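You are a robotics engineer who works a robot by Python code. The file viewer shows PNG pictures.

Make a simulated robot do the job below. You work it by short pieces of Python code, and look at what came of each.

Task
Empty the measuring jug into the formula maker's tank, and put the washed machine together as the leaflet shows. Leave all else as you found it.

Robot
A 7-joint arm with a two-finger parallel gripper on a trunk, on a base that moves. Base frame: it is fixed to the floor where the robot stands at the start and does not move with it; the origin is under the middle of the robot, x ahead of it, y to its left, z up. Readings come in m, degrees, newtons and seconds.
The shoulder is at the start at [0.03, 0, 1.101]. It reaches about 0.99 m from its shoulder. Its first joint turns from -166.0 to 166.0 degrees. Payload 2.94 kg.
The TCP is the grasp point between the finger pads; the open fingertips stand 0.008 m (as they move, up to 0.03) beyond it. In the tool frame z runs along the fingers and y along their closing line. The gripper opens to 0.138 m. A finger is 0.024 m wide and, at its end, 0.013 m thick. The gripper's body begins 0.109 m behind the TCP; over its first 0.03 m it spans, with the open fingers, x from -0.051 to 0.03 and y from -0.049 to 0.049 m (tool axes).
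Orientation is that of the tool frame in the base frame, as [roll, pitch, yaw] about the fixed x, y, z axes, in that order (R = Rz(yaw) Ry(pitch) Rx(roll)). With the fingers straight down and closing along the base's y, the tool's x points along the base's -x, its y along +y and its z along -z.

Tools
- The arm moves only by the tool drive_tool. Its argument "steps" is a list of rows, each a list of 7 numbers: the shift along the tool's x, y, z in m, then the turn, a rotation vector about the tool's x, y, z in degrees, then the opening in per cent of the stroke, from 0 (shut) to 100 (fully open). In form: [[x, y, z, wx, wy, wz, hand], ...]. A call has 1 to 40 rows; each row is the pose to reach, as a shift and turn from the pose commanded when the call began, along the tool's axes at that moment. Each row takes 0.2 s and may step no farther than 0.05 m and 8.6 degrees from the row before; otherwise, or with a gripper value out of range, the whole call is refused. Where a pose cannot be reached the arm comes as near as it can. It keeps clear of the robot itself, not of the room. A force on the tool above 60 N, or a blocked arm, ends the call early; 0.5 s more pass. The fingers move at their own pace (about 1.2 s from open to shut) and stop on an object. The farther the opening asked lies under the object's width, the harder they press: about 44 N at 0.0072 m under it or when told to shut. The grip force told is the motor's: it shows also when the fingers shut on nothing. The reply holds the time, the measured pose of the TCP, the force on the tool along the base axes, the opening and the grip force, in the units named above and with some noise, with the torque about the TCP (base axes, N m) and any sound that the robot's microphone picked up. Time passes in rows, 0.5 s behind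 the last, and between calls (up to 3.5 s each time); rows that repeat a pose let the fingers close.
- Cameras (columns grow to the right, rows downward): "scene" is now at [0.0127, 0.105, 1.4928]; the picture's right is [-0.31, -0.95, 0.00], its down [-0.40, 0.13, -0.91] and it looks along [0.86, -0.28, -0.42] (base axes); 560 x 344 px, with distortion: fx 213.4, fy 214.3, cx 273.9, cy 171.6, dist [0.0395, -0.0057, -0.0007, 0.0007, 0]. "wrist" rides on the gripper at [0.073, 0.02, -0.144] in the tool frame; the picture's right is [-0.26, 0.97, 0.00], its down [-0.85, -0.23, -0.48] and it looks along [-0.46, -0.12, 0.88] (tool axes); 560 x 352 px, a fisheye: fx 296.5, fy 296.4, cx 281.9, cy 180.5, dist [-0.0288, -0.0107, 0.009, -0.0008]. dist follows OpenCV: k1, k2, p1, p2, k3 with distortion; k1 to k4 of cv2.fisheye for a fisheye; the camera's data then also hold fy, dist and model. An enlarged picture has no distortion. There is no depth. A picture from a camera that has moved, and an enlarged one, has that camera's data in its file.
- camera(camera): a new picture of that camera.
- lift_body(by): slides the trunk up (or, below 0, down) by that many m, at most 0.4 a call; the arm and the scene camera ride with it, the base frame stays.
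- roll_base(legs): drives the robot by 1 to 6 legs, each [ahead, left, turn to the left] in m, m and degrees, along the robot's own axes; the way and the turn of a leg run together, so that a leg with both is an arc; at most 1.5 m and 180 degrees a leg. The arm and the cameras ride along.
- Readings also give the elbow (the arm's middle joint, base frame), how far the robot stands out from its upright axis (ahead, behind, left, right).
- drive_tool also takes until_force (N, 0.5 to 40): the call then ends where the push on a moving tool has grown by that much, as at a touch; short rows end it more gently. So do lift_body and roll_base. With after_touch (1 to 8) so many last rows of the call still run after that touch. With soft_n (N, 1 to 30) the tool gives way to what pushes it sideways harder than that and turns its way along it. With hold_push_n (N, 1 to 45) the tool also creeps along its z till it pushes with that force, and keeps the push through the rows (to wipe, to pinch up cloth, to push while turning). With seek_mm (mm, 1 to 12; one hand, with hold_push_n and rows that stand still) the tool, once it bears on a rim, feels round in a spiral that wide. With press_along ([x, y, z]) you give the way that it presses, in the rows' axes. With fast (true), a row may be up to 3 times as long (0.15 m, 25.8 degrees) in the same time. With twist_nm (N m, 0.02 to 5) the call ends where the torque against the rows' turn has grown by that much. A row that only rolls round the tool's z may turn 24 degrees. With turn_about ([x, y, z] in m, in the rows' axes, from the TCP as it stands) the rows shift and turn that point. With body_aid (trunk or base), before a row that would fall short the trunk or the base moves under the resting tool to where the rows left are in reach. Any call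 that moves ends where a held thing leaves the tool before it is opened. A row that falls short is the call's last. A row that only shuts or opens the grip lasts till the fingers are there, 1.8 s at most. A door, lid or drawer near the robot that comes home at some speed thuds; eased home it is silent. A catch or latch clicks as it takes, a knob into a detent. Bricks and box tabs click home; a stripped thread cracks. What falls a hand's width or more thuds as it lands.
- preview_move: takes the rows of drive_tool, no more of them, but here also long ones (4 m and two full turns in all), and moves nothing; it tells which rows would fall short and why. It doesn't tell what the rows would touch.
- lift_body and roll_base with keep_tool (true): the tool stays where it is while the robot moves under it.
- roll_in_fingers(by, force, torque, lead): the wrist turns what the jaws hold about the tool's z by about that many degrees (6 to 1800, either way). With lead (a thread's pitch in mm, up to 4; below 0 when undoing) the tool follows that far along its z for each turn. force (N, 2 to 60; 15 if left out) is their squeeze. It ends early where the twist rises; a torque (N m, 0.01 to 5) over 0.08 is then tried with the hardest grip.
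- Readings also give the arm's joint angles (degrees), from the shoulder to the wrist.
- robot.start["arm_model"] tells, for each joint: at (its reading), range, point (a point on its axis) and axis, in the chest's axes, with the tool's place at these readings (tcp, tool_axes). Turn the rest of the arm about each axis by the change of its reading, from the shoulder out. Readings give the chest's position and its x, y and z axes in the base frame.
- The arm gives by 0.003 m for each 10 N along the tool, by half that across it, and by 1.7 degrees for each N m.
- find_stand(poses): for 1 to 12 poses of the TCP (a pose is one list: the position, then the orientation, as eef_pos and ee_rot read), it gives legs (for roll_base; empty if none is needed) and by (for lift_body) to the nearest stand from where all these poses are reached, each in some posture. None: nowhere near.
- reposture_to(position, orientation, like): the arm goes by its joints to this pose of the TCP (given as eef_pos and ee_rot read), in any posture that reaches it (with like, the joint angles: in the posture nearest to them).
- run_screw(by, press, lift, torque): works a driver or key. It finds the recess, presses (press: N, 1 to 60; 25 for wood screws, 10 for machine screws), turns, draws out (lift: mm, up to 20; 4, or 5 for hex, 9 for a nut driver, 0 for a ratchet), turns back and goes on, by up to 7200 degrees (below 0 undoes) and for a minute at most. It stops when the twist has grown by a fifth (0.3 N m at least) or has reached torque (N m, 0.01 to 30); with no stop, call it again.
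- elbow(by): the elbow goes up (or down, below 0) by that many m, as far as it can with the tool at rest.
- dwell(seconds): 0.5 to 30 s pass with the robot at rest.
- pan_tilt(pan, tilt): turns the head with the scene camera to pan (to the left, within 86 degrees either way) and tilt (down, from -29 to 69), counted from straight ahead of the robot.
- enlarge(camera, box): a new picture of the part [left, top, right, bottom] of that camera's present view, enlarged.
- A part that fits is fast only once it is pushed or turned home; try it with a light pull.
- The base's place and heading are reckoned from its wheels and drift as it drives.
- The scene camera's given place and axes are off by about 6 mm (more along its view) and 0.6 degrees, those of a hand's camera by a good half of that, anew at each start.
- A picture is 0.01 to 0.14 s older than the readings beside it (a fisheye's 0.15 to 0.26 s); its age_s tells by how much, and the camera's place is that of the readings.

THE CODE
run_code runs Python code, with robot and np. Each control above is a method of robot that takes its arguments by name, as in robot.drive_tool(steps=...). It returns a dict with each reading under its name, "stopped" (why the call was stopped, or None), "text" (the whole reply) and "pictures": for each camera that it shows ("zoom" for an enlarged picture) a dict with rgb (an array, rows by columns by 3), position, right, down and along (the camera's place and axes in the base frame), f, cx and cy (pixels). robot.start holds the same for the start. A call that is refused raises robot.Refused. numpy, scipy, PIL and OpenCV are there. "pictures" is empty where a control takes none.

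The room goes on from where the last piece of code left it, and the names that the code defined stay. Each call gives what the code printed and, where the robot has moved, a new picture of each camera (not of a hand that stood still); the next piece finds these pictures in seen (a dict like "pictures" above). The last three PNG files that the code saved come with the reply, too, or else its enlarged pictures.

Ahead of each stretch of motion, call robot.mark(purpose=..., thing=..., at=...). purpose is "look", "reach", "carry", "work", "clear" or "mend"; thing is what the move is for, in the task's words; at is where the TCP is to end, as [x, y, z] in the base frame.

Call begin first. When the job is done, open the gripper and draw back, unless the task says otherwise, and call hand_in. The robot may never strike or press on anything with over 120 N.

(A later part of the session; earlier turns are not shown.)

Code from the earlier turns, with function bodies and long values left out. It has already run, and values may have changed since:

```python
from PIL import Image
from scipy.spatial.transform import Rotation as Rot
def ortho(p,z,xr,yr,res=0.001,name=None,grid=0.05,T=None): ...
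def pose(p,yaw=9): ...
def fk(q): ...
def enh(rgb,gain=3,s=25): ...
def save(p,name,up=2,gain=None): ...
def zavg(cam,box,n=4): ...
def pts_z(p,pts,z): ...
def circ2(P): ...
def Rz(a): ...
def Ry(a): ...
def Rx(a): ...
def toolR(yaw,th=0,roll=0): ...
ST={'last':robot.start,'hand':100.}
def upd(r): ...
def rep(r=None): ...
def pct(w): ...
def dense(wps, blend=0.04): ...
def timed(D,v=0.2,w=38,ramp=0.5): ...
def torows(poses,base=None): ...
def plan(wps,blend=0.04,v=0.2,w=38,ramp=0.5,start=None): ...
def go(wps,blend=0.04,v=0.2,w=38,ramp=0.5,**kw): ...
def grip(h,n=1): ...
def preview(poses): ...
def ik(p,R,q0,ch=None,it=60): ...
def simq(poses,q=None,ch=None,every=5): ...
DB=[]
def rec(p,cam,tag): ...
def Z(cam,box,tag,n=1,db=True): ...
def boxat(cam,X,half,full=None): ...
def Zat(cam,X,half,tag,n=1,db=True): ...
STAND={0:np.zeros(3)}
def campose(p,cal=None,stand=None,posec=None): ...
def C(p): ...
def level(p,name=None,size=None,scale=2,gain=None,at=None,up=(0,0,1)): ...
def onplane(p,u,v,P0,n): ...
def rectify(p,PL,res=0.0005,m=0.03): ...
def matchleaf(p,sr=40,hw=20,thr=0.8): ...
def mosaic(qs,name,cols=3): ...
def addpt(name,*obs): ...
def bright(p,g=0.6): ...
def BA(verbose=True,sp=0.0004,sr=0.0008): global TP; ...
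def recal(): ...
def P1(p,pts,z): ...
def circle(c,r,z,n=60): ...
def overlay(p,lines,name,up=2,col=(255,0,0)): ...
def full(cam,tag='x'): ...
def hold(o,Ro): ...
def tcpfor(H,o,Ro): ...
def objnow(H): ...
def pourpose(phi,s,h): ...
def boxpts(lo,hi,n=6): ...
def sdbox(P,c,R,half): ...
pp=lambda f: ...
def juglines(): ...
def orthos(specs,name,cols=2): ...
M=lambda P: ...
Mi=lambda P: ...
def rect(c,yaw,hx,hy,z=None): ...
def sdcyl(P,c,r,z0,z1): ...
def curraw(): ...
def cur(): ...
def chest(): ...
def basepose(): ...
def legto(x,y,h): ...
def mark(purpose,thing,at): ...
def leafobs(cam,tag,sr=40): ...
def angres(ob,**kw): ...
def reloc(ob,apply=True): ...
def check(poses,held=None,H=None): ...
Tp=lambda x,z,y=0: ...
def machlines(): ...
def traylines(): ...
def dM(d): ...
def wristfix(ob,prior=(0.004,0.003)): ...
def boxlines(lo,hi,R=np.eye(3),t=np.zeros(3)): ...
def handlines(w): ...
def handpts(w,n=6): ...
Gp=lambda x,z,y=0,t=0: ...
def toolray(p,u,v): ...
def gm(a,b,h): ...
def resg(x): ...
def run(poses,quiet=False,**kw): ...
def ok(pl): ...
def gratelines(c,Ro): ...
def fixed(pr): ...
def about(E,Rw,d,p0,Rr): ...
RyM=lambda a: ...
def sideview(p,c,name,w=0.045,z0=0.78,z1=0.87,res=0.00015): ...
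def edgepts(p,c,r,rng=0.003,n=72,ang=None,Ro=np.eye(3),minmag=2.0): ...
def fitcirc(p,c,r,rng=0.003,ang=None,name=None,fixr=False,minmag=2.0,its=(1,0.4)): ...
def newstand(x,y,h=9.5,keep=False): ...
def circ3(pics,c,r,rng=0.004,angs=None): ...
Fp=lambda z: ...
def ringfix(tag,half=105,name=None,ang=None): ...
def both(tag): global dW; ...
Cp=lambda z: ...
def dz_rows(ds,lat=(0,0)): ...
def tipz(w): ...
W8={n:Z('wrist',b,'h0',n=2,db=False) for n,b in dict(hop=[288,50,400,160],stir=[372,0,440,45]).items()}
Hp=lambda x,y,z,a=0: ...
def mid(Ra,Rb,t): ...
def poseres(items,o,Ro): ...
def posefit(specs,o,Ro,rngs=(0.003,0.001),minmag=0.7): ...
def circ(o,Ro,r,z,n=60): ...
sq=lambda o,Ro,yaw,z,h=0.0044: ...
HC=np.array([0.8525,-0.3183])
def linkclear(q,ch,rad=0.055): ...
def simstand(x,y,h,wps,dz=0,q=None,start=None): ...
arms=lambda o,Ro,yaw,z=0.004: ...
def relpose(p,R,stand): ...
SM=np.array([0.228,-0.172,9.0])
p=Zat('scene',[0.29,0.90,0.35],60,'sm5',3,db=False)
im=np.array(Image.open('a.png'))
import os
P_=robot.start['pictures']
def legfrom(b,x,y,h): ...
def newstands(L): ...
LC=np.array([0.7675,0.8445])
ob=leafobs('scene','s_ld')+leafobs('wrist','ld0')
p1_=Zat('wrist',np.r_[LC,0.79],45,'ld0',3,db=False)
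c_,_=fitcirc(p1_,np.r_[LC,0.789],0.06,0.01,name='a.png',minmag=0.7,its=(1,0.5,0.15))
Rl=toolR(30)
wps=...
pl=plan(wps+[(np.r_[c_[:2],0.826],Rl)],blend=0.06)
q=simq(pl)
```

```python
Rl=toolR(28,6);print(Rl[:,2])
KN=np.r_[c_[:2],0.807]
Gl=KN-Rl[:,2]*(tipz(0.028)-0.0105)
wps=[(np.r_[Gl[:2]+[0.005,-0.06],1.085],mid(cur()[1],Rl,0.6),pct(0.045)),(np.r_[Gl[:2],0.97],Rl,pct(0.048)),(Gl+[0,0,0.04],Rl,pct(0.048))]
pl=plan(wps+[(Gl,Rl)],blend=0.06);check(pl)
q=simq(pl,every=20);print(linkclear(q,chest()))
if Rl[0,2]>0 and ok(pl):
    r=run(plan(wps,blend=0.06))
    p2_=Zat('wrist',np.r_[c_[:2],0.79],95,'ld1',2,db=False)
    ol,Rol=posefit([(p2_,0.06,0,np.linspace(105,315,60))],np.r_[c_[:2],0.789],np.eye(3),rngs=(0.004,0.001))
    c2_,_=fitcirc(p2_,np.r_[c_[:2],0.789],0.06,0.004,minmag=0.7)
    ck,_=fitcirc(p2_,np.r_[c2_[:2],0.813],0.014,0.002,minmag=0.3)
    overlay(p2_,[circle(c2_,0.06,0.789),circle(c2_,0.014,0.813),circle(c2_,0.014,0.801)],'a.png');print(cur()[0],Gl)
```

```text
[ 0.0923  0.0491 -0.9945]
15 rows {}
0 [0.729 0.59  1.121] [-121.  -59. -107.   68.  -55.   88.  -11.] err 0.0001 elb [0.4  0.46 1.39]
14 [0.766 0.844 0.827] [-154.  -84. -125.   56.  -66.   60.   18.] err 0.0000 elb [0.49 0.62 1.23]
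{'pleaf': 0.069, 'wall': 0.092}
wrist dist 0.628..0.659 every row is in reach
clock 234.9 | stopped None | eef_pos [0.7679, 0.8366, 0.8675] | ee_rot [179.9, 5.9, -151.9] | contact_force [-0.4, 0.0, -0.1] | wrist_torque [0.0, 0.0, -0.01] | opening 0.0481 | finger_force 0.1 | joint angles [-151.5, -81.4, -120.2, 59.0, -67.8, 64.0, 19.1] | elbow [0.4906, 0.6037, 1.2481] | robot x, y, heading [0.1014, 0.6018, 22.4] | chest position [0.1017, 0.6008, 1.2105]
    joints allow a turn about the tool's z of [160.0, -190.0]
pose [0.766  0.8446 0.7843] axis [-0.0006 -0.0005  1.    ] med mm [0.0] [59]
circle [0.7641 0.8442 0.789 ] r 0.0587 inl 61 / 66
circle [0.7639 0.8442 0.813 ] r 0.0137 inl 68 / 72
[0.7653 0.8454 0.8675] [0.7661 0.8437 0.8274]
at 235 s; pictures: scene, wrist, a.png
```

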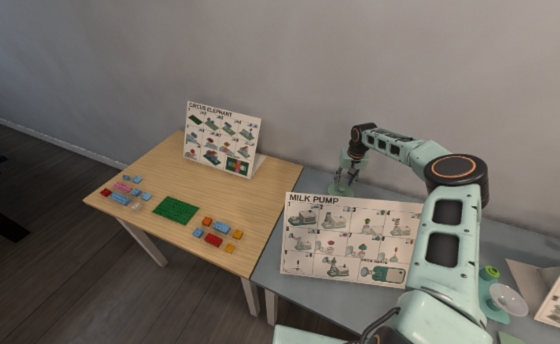

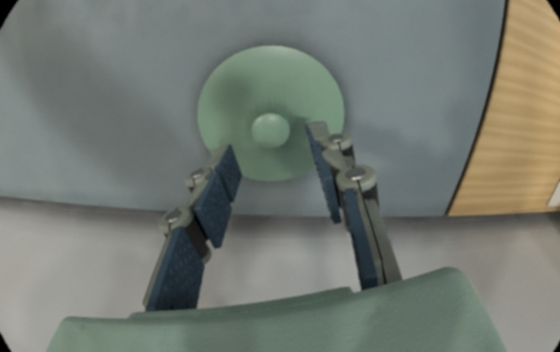

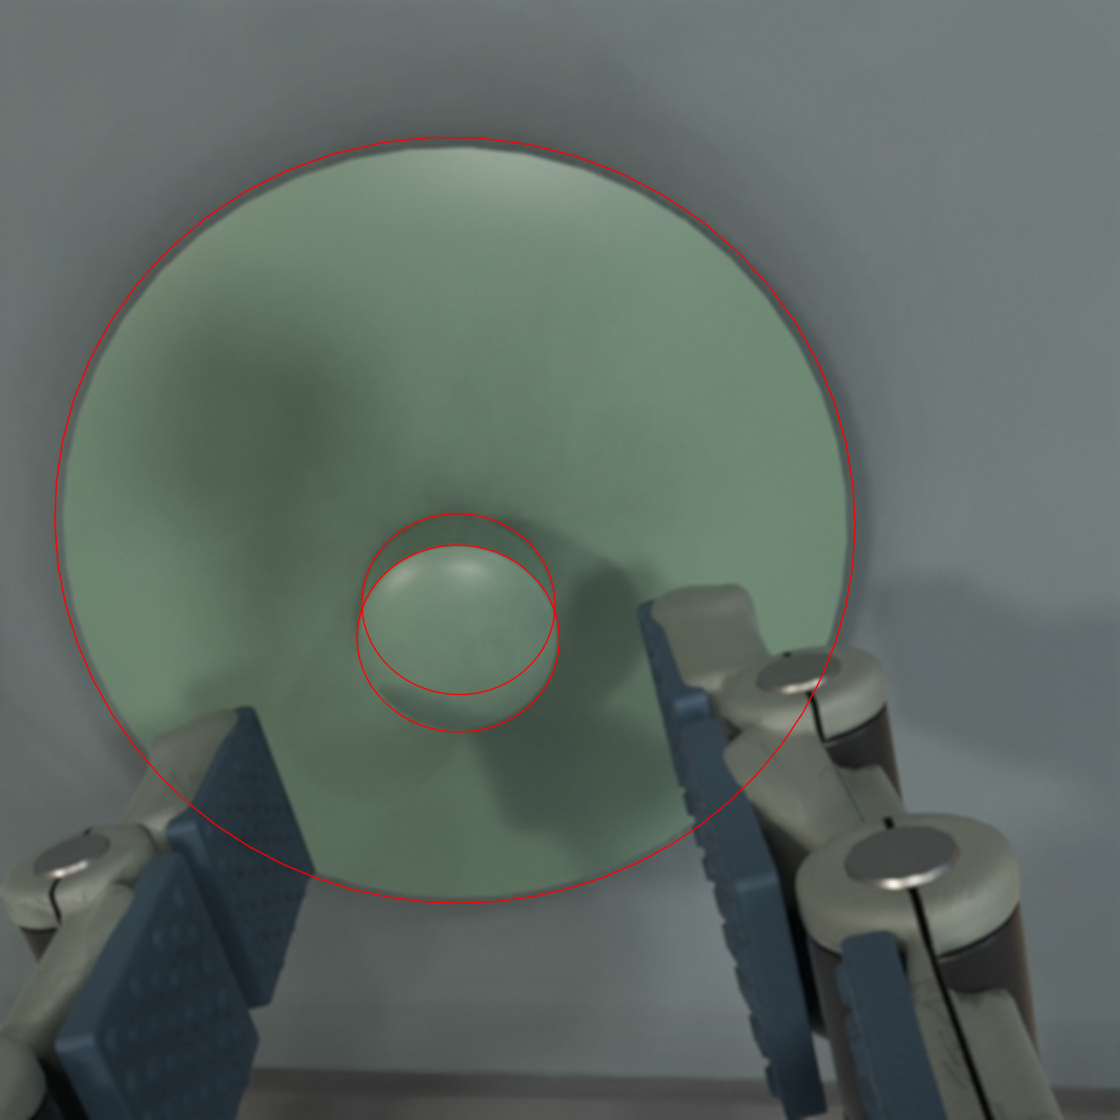

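```python
KN=np.array([0.7652,0.8444,0.805]);Gl=KN-Rl[:,2]*(tipz(0.028)-0.0105)
mark('reach','round hopper lid',Gl)
pl=plan([(Gl,Rl,pct(0.041))],v=0.07);print(ok(pl))
r=run(pl)
if abs(r['contact_force'][2])<3: r=grip(pct(0.02))
print(cur()[0],Gl)
p2_=Zat('wrist',np.r_[KN[:2],0.79],105,'ld2',2,db=False)
ol,Rol=posefit([(p2_,0.0594,0,None),(p2_,0.0139,0.024,None)],np.r_[KN[:2],0.7865],np.eye(3),rngs=(0.003,0.001))
overlay(p2_,[circ(ol,Rol,0.0594,0),circ(ol,Rol,0.0139,0.024)],'a.png')
ps=Zat('scene',KN,22,'s_ld',4,db=False);save(ps,'b.png')
```

```text
wrist dist 0.653..0.656 every row is in reach
True
clock 236.3 | stopped None | eef_pos [0.7683, 0.8329, 0.8267] | ee_rot [179.9, 5.8, -151.8] | contact_force [0.9, 0.9, -0.1] | wrist_torque [-0.02, 0.02, 0.02] | opening 0.0422 | finger_force 0.1 | joint angles [-153.2, -83.8, -124.9, 56.8, -65.6, 59.7, 17.6] | elbow [0.4919, 0.6125, 1.2302] | robot x, y, heading [0.1014, 0.6018, 22.4] | chest position [0.1016, 0.6007, 1.2106]
    joints allow a turn about the tool's z of [160.0, -190.0]
clock 237.5 | stopped None | eef_pos [0.7683, 0.8329, 0.8267] | ee_rot [179.9, 5.9, -152.1] | contact_force [-0.4, 0.6, 0.0] | wrist_torque [-0.01, -0.03, 0.0] | opening 0.0279 | finger_force 43.2 | joint angles [-153.1, -83.8, -124.9, 56.9, -65.7, 59.7, 17.7] | elbow [0.4919, 0.6125, 1.2302] | robot x, y, heading [0.1014, 0.6018, 22.4] | chest position [0.1016, 0.6008, 1.2106]
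    mean force [-0.19, 0.22, 0.17]
    joints allow a turn about the tool's z of [160.0, -190.0]
[0.7657 0.8417 0.8267] [0.7633 0.8434 0.8254]
pose [0.768  0.844  0.7892] axis [-0.1363 -0.0269  0.9903] med mm [-0.05, 0.06] [62, 60]
at 238 s; pictures: scene, wrist, a.png, b.png
```

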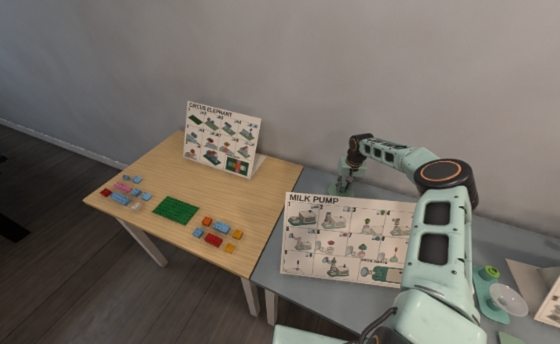

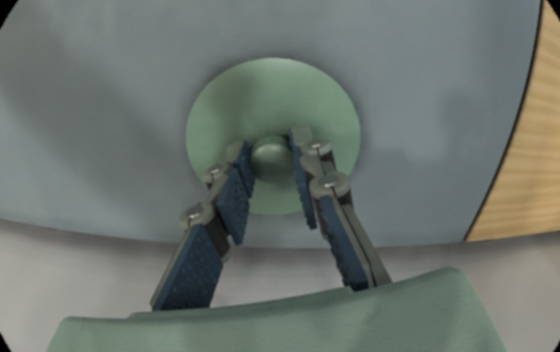

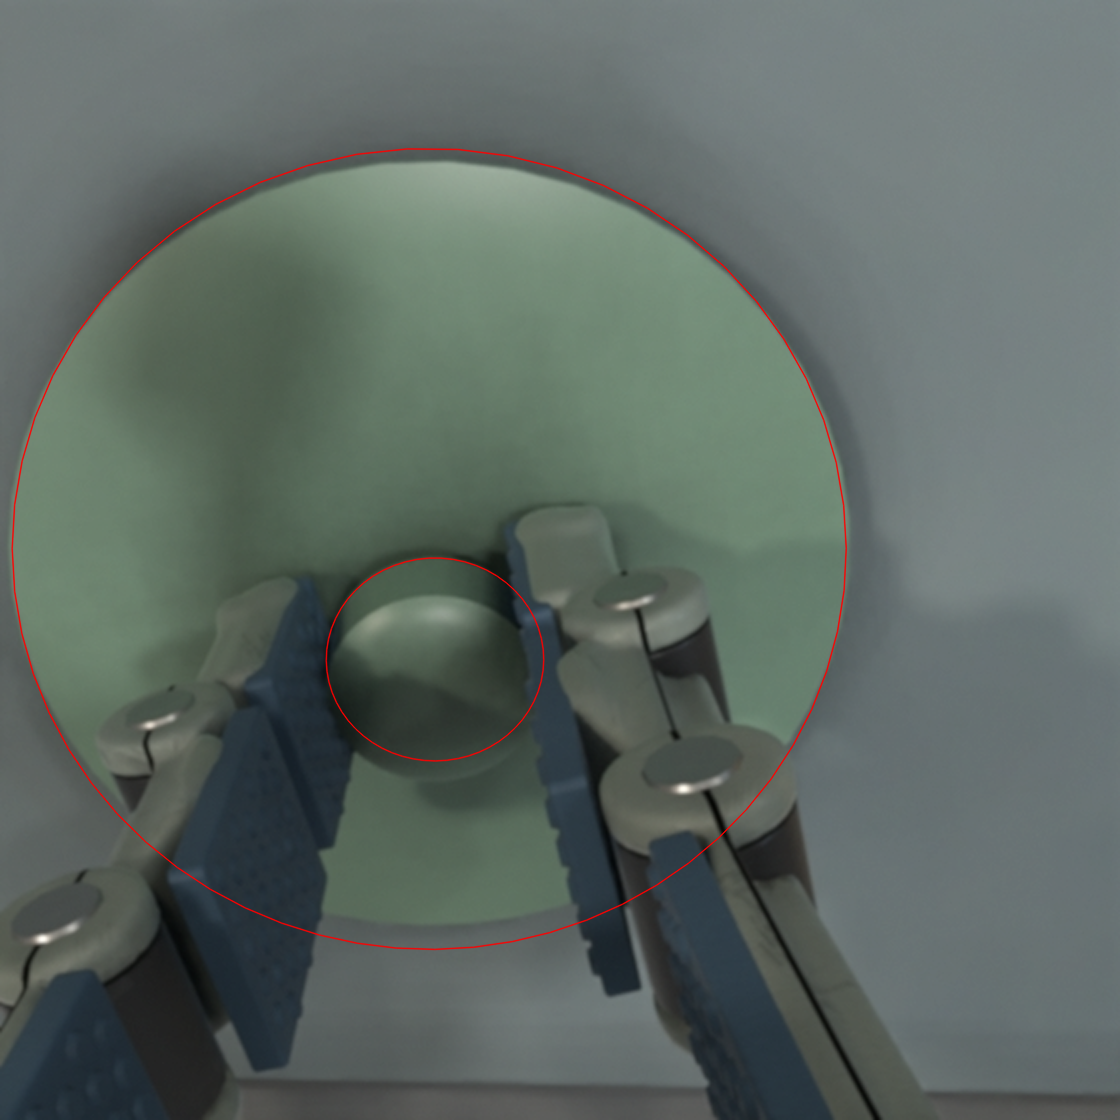

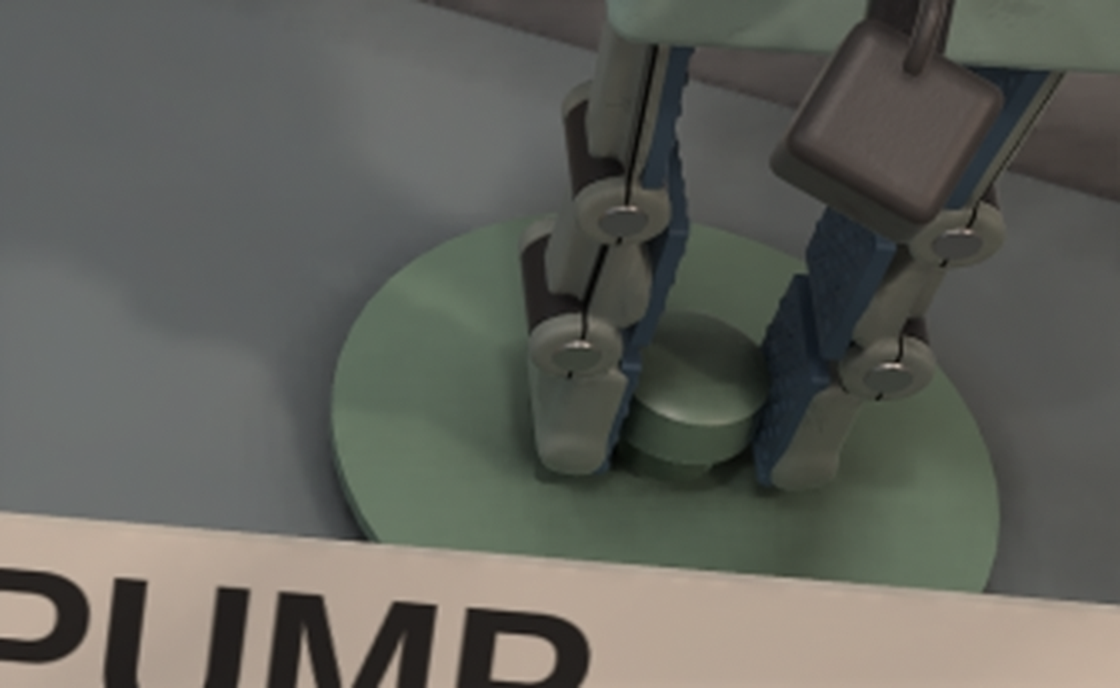

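```python
c2_,_=fitcirc(p2_,np.r_[0.7665,0.8425,0.786],0.0592,0.005,minmag=0.7,its=(1,0.4,0.2))
ol,Rol=posefit([(p2_,0.0594,0,None),(p2_,0.0139,0.024,None)],c2_,np.eye(3),rngs=(0.001,0.0007))
overlay(p2_,[circ(ol,Rol,0.0594,0),circ(ol,Rol,0.0139,0.024)],'a.png')
assert Rol[2,2]>0.9995
Hl=hold(ol,np.eye(3))
lidpts=np.concatenate([circle((0,0),0.06,z,24) for z in (0,-0.01)])
dW=np.array([0.0005,0.0008,0])
pa,Ra=fixed(tcpfor(Hl,np.r_[HC,1.105],Rz(-5)))
pt,Rt_=relpose(pa,Ra,SM)
p0,Rc=cur()
pl=plan([(p0+[0.002,0,0.06],Rc),(np.r_[p0[:2]+[0.008,-0.05],1.09],mid(Rc,Rt_,0.45)),(pt,Rt_)],blend=0.08)
check(pl,lidpts,Hl);print(pt)
if ok(pl):
    mark('carry','round hopper lid',np.r_[HC,1.096])
    r=run(pl)
    if not r['stopped'] and cur()[0][2]>1.135:
        r=newstands([(0.140,0.35,12.5),(SM[0]-0.003,SM[1]-0.006,SM[2]-0.3)])
        ob=leafobs('scene','s_m6');reloc(ob);print(basepose(),objnow(Hl)[0])
        both('m6')
        ps=Zat('scene',np.r_[HC,1.08],36,'sm6',4,db=False);save(ps,'b.png')
```

```text
circle [0.7705 0.8445 0.786 ] r 0.0608 inl 59 / 61
pose [0.7686 0.844  0.7896] axis [ 0.0037 -0.0011  1.    ] med mm [0.0, -0.04] [65, 67]
14 rows {}
[0.7374 0.6093 1.1421]
wrist dist 0.623..0.657 every row is in reach
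clock 240.7 | stopped None | eef_pos [0.7364, 0.6005, 1.1443] | ee_rot [179.8, 6.1, -143.5] | contact_force [-0.4, 0.0, -0.2] | wrist_torque [0.0, 0.03, 0.0] | opening 0.0279 | finger_force 43.4 | joint angles [-119.1, -55.5, -106.7, 71.0, -51.1, 81.8, -9.9] | elbow [0.3877, 0.4508, 1.4058] | robot x, y, heading [0.1014, 0.6018, 22.4] | chest position [0.1017, 0.6007, 1.2106]
    joints allow a turn about the tool's z of [200.0, -170.0]
[[-0.0389, -0.2612, -9.9], [-0.0136, -0.5347, -3.8]]
clock 248.3 | stopped None | eef_pos [0.8495, -0.3037, 1.1437] | ee_rot [180.0, 6.0, -156.3] | contact_force [0.3, 0.3, -1.3] | wrist_torque [0.01, 0.02, 0.02] | opening 0.0279 | finger_force 43.0 | joint angles [-119.1, -55.5, -106.7, 71.1, -51.1, 81.8, -9.8] | elbow [0.4776, -0.3725, 1.4052] | robot x, y, heading [0.2309, -0.1687, 9.7] | chest position [0.2319, -0.1649, 1.2115]
n 67 stand [-0.0003 -0.0072  0.118 ] rms mm 0.33 shift at machine [ 0.0003 -0.0055]
[ 0.2309 -0.1754  9.818 ] [ 0.853  -0.307   1.1066]
n 143 cam [-0.4 -0.2 -0.1] [ 0.12 -0.04  0.  ] true-minus-read at tcp mm [-0.3  0.1 -0. ] rms 0.32
n 70 cam [-1.1 -0.9 -0.3] [ 0.07 -0.07  0.01] true-minus-read at tcp mm [-0.6 -0.3  0.1] rms 0.31
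at 248 s; pictures: scene, wrist, a.png, b.png
```

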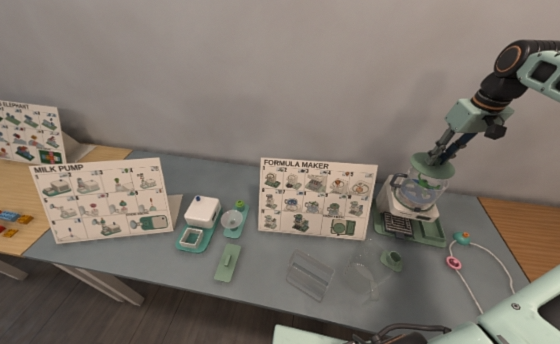

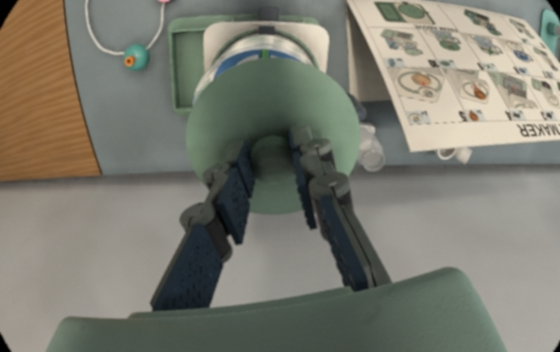

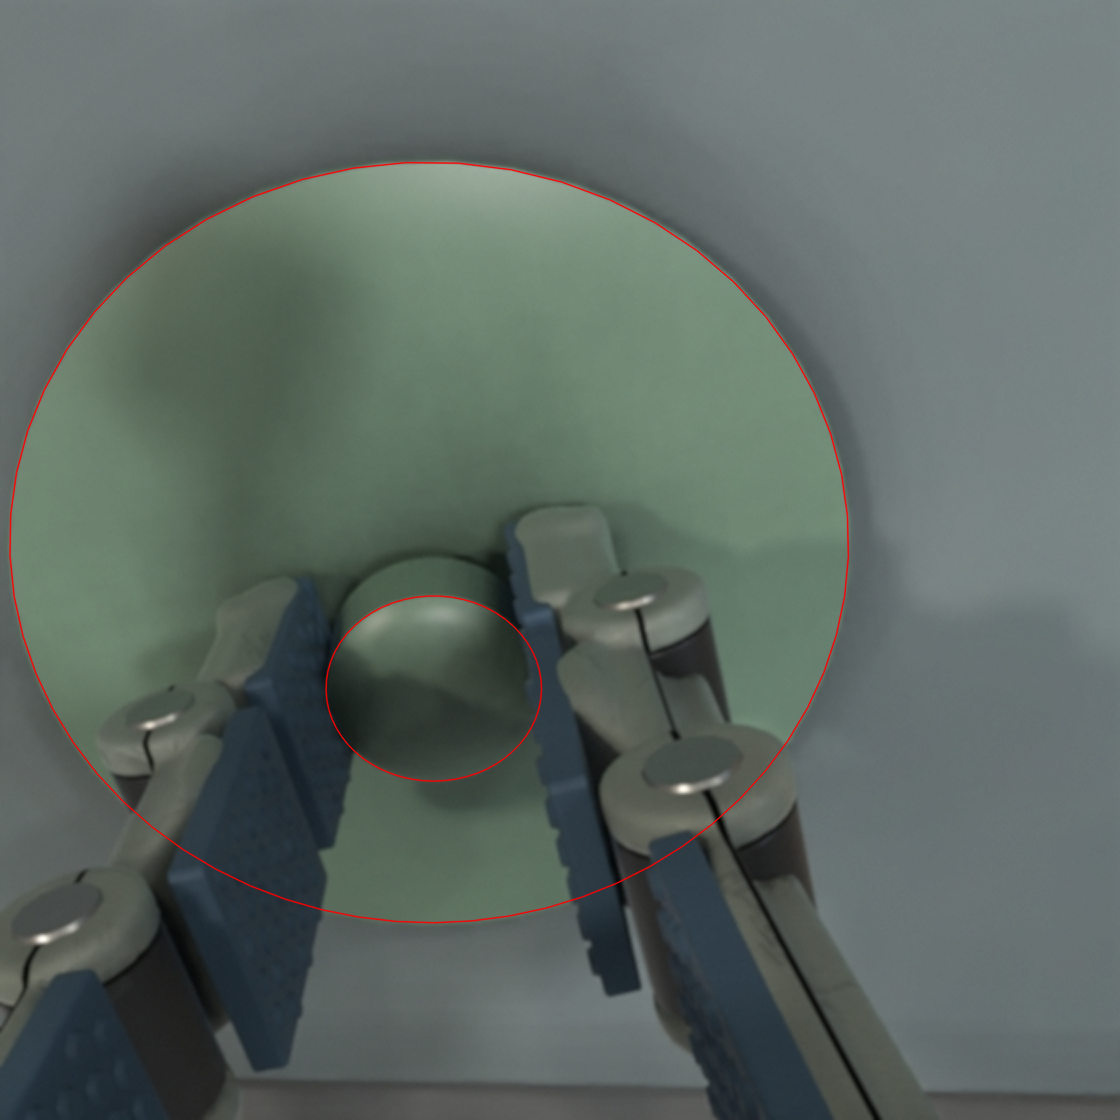

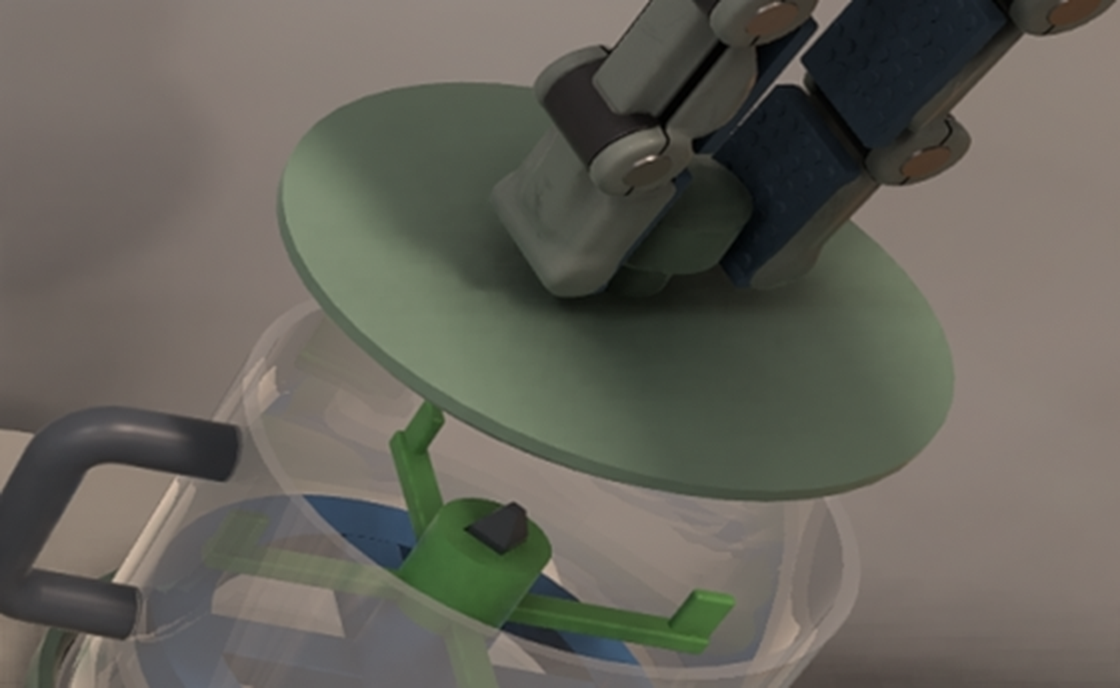

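```python
hr,_=fitcirc(ps,np.r_[HC,1.053],0.058,0.002,ang=np.r_[np.linspace(50,170,30),np.linspace(225,280,20)],minmag=0.3)
tip=pts_z(ps,[(517,504)],1.043);print(tip)
o,Ro=objnow(Hl)
yw=Rot.from_matrix(Ro).as_euler('xyz',degrees=True);print(yw)
pa,Ra=fixed(tcpfor(Hl,np.r_[HC+[0,-0.0005],1.069],Rz(yw[2])))
pl=plan([(pa+[0,0,0.015],Ra),(pa,Ra)],blend=0.012,v=0.06)
r=run(pl)
both('m7')
o,Ro=objnow(Hl);o=o+dW;print(o,Ro[:,2])
pw=Zat('wrist',o,120,'m7',3,db=False)
ps=Zat('scene',np.r_[HC,1.055],30,'sm7',6,db=False)
ol,Rol=posefit([(pw,0.0594,0,None),(pw,0.0139,0.024,None)],o,np.eye(3),rngs=(0.002,0.0007))
ol2,Rol2=posefit([(ps,0.0594,0,None)],o,np.eye(3),rngs=(0.004,0.002,0.0007))
L=[circle(HC,0.058,1.053),circle(HC,0.058,0.96),M(circle((0,0),0.0643,0.9572))]
overlay(pw,L+[circ(ol,Rol,0.0594,0)],'a.png');overlay(ps,L+[circ(ol2,Rol2,0.0594,0)],'b.png')
```

```text
circle [ 0.8529 -0.3191  1.053 ] r 0.0581 inl 47 / 50
[[ 0.8517 -0.3184  1.043 ]]
[-0.0411 -0.1349 -4.0952]
clock 249.8 | stopped None | eef_pos [0.8493, -0.3155, 1.1049] | ee_rot [179.9, 6.0, -156.4] | contact_force [0.2, -0.2, -0.8] | wrist_torque [-0.02, -0.02, 0.0] | opening 0.0279 | finger_force 42.7 | joint angles [-117.8, -57.9, -108.1, 73.8, -52.9, 78.1, -9.7] | elbow [0.4721, -0.3864, 1.3932] | robot x, y, heading [0.231, -0.1688, 9.7] | chest position [0.2318, -0.1651, 1.2115]
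    joints allow a turn about the tool's z of [200.0, -170.0]
n 127 cam [-0.1  0.7  1.6] [0.07 0.08 0.08] true-minus-read at tcp mm [-0.3  1.   1.5] rms 0.34
n 69 cam [-0.4 -1.1  0.1] [ 0.06 -0.02  0.05] true-minus-read at tcp mm [ 0.  -0.1 -0. ] rms 0.33
[ 0.8525 -0.3178  1.0693] [-0.0016 -0.0007  1.    ]
pose [ 0.8529 -0.3192  1.0703] axis [-0.0042 -0.005   1.    ] med mm [-0.03, -0.03] [66, 57]
pose [ 0.8484 -0.3172  1.0714] axis [-0.0042 -0.0029  1.    ] med mm [-0.03] [63]
at 250 s; pictures: scene, wrist, a.png, b.png
```

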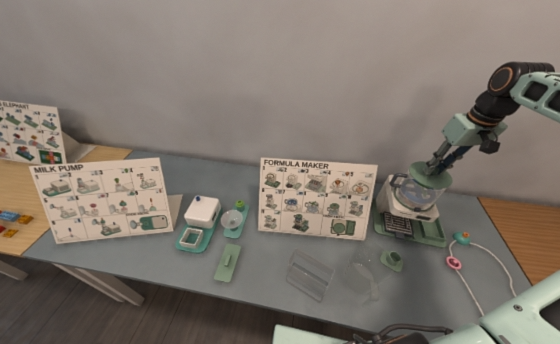

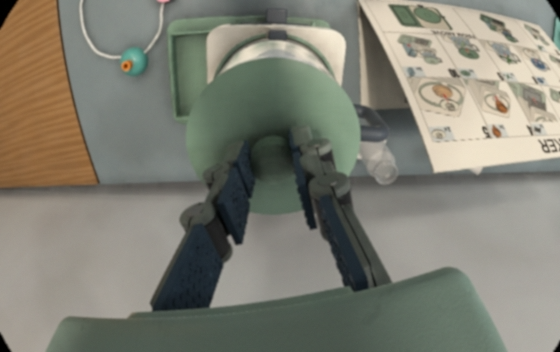

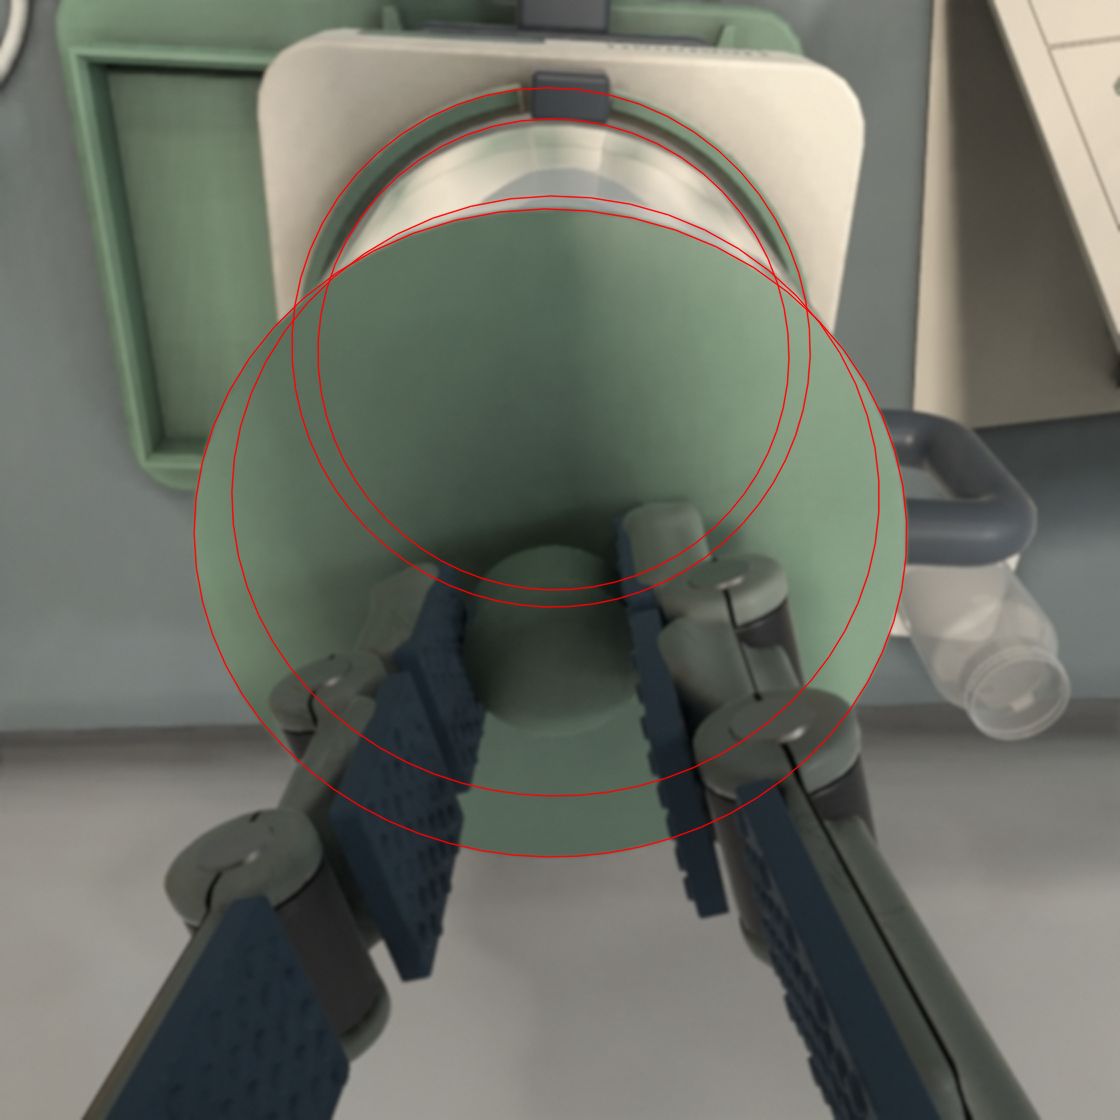

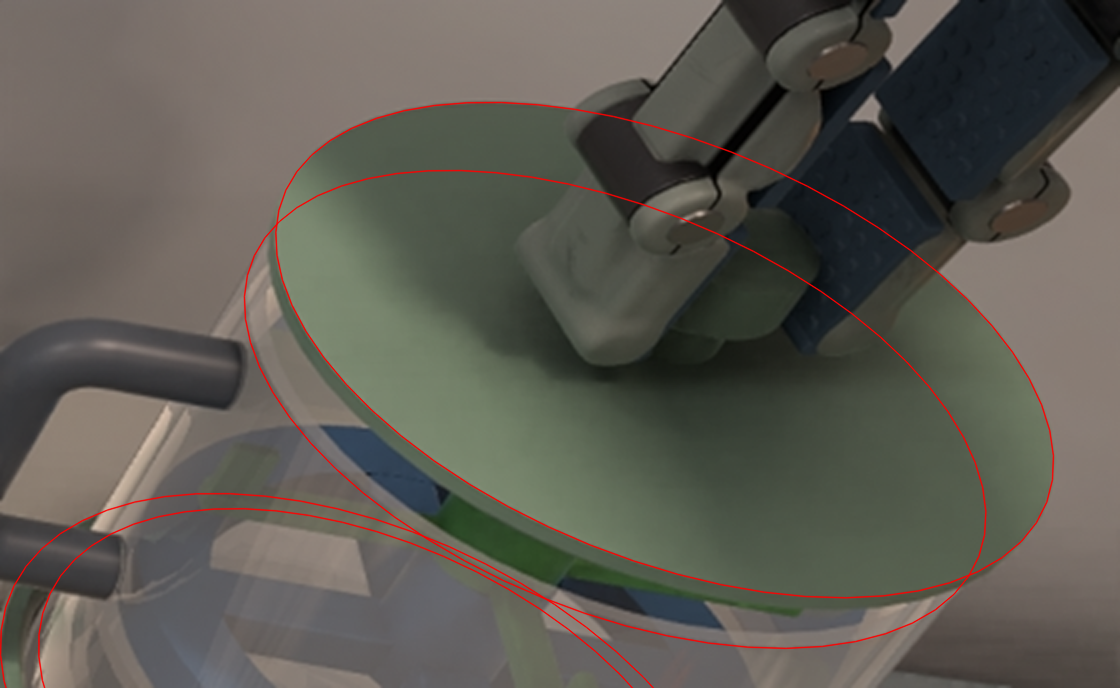

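```python
p0,Rc=cur();pL0=p0.copy()
pl=plan([(p0+[-0.0014,0.0008,-0.002],Rc),(p0+[-0.0014,0.0008,-0.021],Rc)],blend=0.001,v=0.018)
r=run(pl,until_force=10)
print(cur()[0]-p0)
def lidlook(tag,z):
    both(tag)
    pw=Zat('wrist',np.r_[HC,z],120,tag,3,db=False)
    ps=Zat('scene',np.r_[HC,1.05],30,'s'+tag,6,db=False)
    ol,Rol=posefit([(pw,0.06,0,None),(pw,0.014,0.024,None)],np.r_[HC,z+0.001],np.eye(3),rngs=(0.003,0.0015,0.0007))
    ol2,Rol2=posefit([(ps,0.06,0,None)],np.r_[HC,z],np.eye(3),rngs=(0.003,0.0015,0.0007))
    L=[circle(HC,0.058,1.053)]
    overlay(pw,L+[circ(ol,Rol,0.06,0)],'a.png');overlay(ps,[circ(ol2,Rol2,0.06,0)],'b.png')
lidlook('m8',1.066+cur()[0][2]-p0[2])
```

```text
clock 251.8 | stopped stopped in row 7: the force on the tool changed by as much as was asked; the commanded pose now lies on the row's line, as far along as the tool got | eef_pos [0.8463, -0.3138, 1.0972] | ee_rot [179.9, 6.0, -156.4] | contact_force [0.1, 0.7, 2.1] | wrist_torque [-0.02, 0.07, -0.01] | opening 0.0279 | finger_force 43.2 | joint angles [-117.6, -58.3, -108.5, 74.8, -53.4, 77.1, -9.2] | elbow [0.4784, -0.3899, 1.3897] | robot x, y, heading [0.231, -0.1688, 9.7] | chest position [0.2316, -0.1651, 1.2114]
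    joints allow a turn about the tool's z of [200.0, -170.0]
    stopped in row 7 the force on the tool changed by as much as was asked; the commanded pose now lies on the row's line, as far along as the tool got
[-0.003   0.0017 -0.0077]
n 123 cam [ 0.7  0.4 -0.1] [-0.07 -0.03  0.04] true-minus-read at tcp mm [ 0.7  0.3 -0. ] rms 0.33
n 69 cam [-0.6 -1.2  0. ] [ 0.07 -0.03  0.05] true-minus-read at tcp mm [-0.  -0.1  0. ] rms 0.33
pose [ 0.8525 -0.3179  1.0577] axis [-0.0024 -0.0053  1.    ] med mm [0.04, -0.06] [66, 60]
pose [ 0.8531 -0.319   1.0575] axis [-0.006  -0.0043  1.    ] med mm [0.01] [61]
at 252 s; pictures: scene, wrist, a.png, b.png
```

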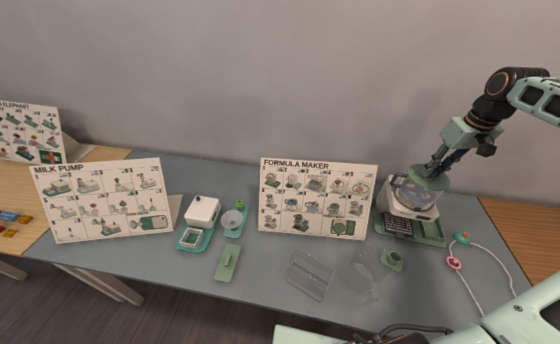

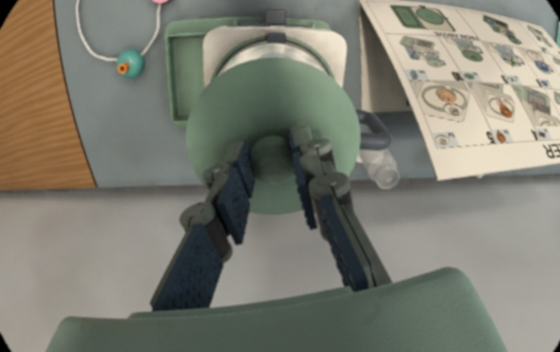

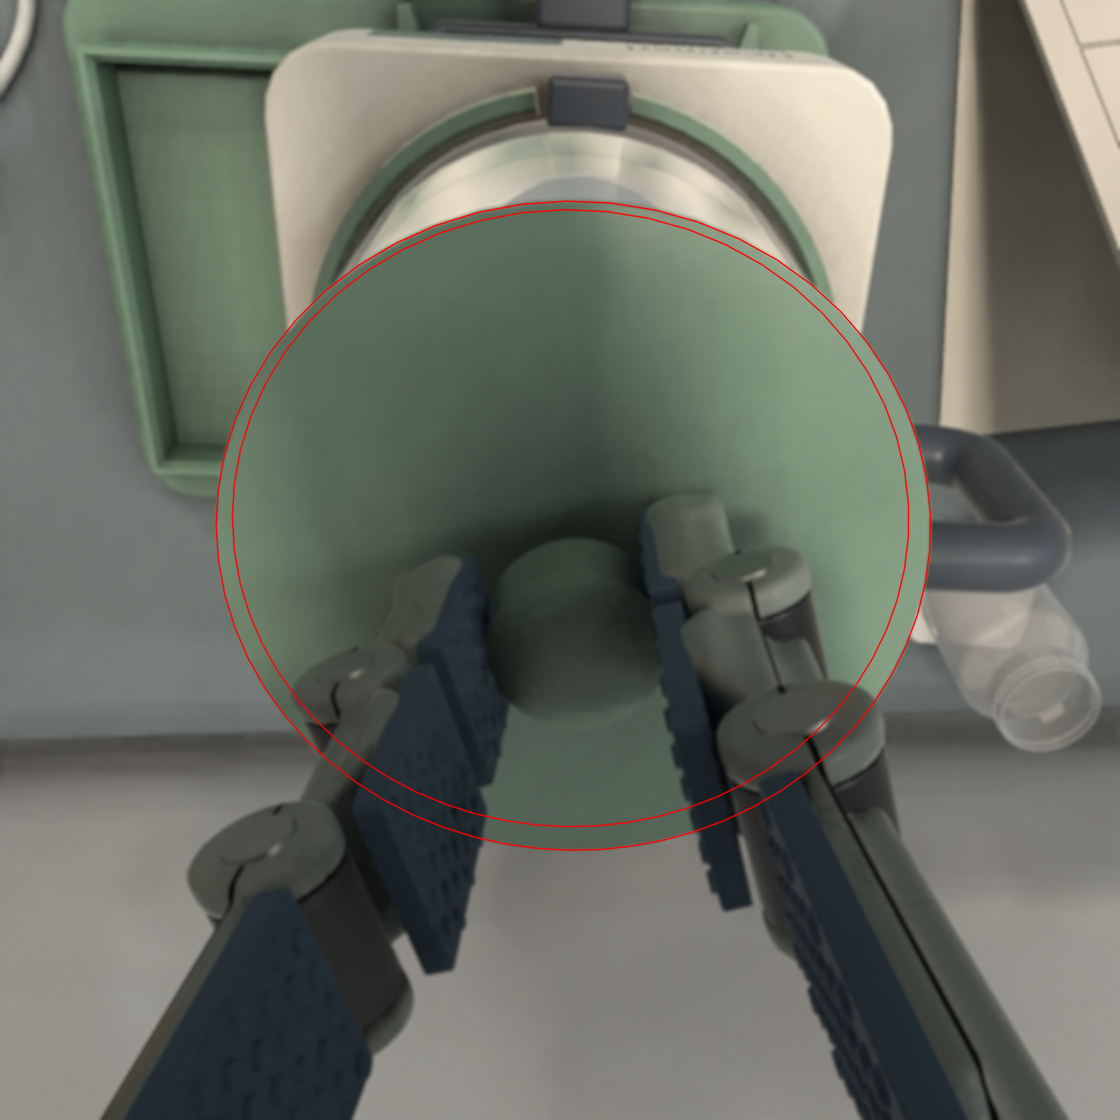

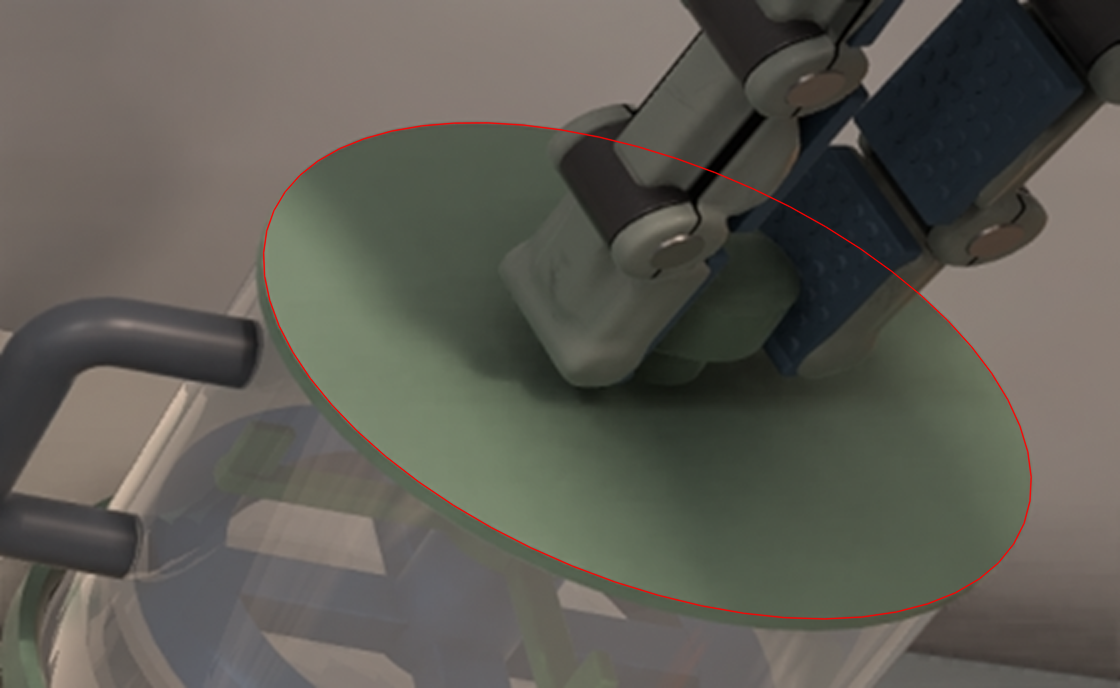

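```python
p0,Rc=cur()
mark('work','round hopper lid',p0)
r=go([(p0+[0,0,-0.012],Rc)],v=0.012,until_force=22)
print(cur()[0]-p0);print(r['text'])
lidlook('m9',1.0565)
```

```text
clock 253.6 | stopped None | eef_pos [0.8485, -0.3145, 1.0953] | ee_rot [180.0, 6.5, -156.3] | contact_force [1.2, -0.1, 22.6] | wrist_torque [0.12, 0.09, 0.01] | opening 0.0279 | finger_force 42.6 | joint angles [-117.5, -58.6, -108.5, 75.0, -53.6, 76.5, -9.1] | elbow [0.4764, -0.3915, 1.3894] | robot x, y, heading [0.231, -0.1688, 9.7] | chest position [0.2294, -0.1641, 1.2105]
    joints allow a turn about the tool's z of [200.0, -170.0]
    heard snap
[ 0.0022 -0.0007 -0.0019]
clock: 253.6
eef_pos: [0.8485, -0.3145, 1.0953]
ee_rot: [180.0, 6.5, -156.3]
contact_force: [1.2, -0.1, 22.6]
wrist_torque: [0.12, 0.09, 0.01]
opening: 0.0279
finger_force: 42.6
joint angles: [-117.5, -58.6, -108.5, 75.0, -53.6, 76.5, -9.1]
elbow: [0.4764, -0.3915, 1.3894]
joints allow a turn about the tool's z of: [200.0, -170.0]
trunk travel left (down, up): [-0.431, 0.022]
robot x, y, heading: [0.231, -0.1688, 9.7]
stands out: [0.621, 0.283, 0.283, 0.338]
chest position: [0.2294, -0.1641, 1.2105]
chest axes: [[0.9855, 0.1699, 0.0022], [-0.1699, 0.9855, -0.001], [-0.0024, 0.0006, 1.0]]
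head pan, tilt: [9.9, 45.0]
heard: snap
n 123 cam [ 1.1  1.4 -0.6] [ 0.03  0.09 -0.1 ] true-minus-read at tcp mm [ 0.9  1.3 -0.8] rms 0.33
n 70 cam [-0.1 -1.4  0.7] [0.06 0.02 0.07] true-minus-read at tcp mm [ 0.1 -0.1  0.1] rms 0.34
pose [ 0.8523 -0.3178  1.0565] axis [-0.0005 -0.0062  1.    ] med mm [0.04, -0.06] [65, 57]
pose [ 0.8537 -0.319   1.0561] axis [-0.0024 -0.0009  1.    ] med mm [0.01] [60]
at 254 s; pictures: scene, wrist, a.png, b.png
```

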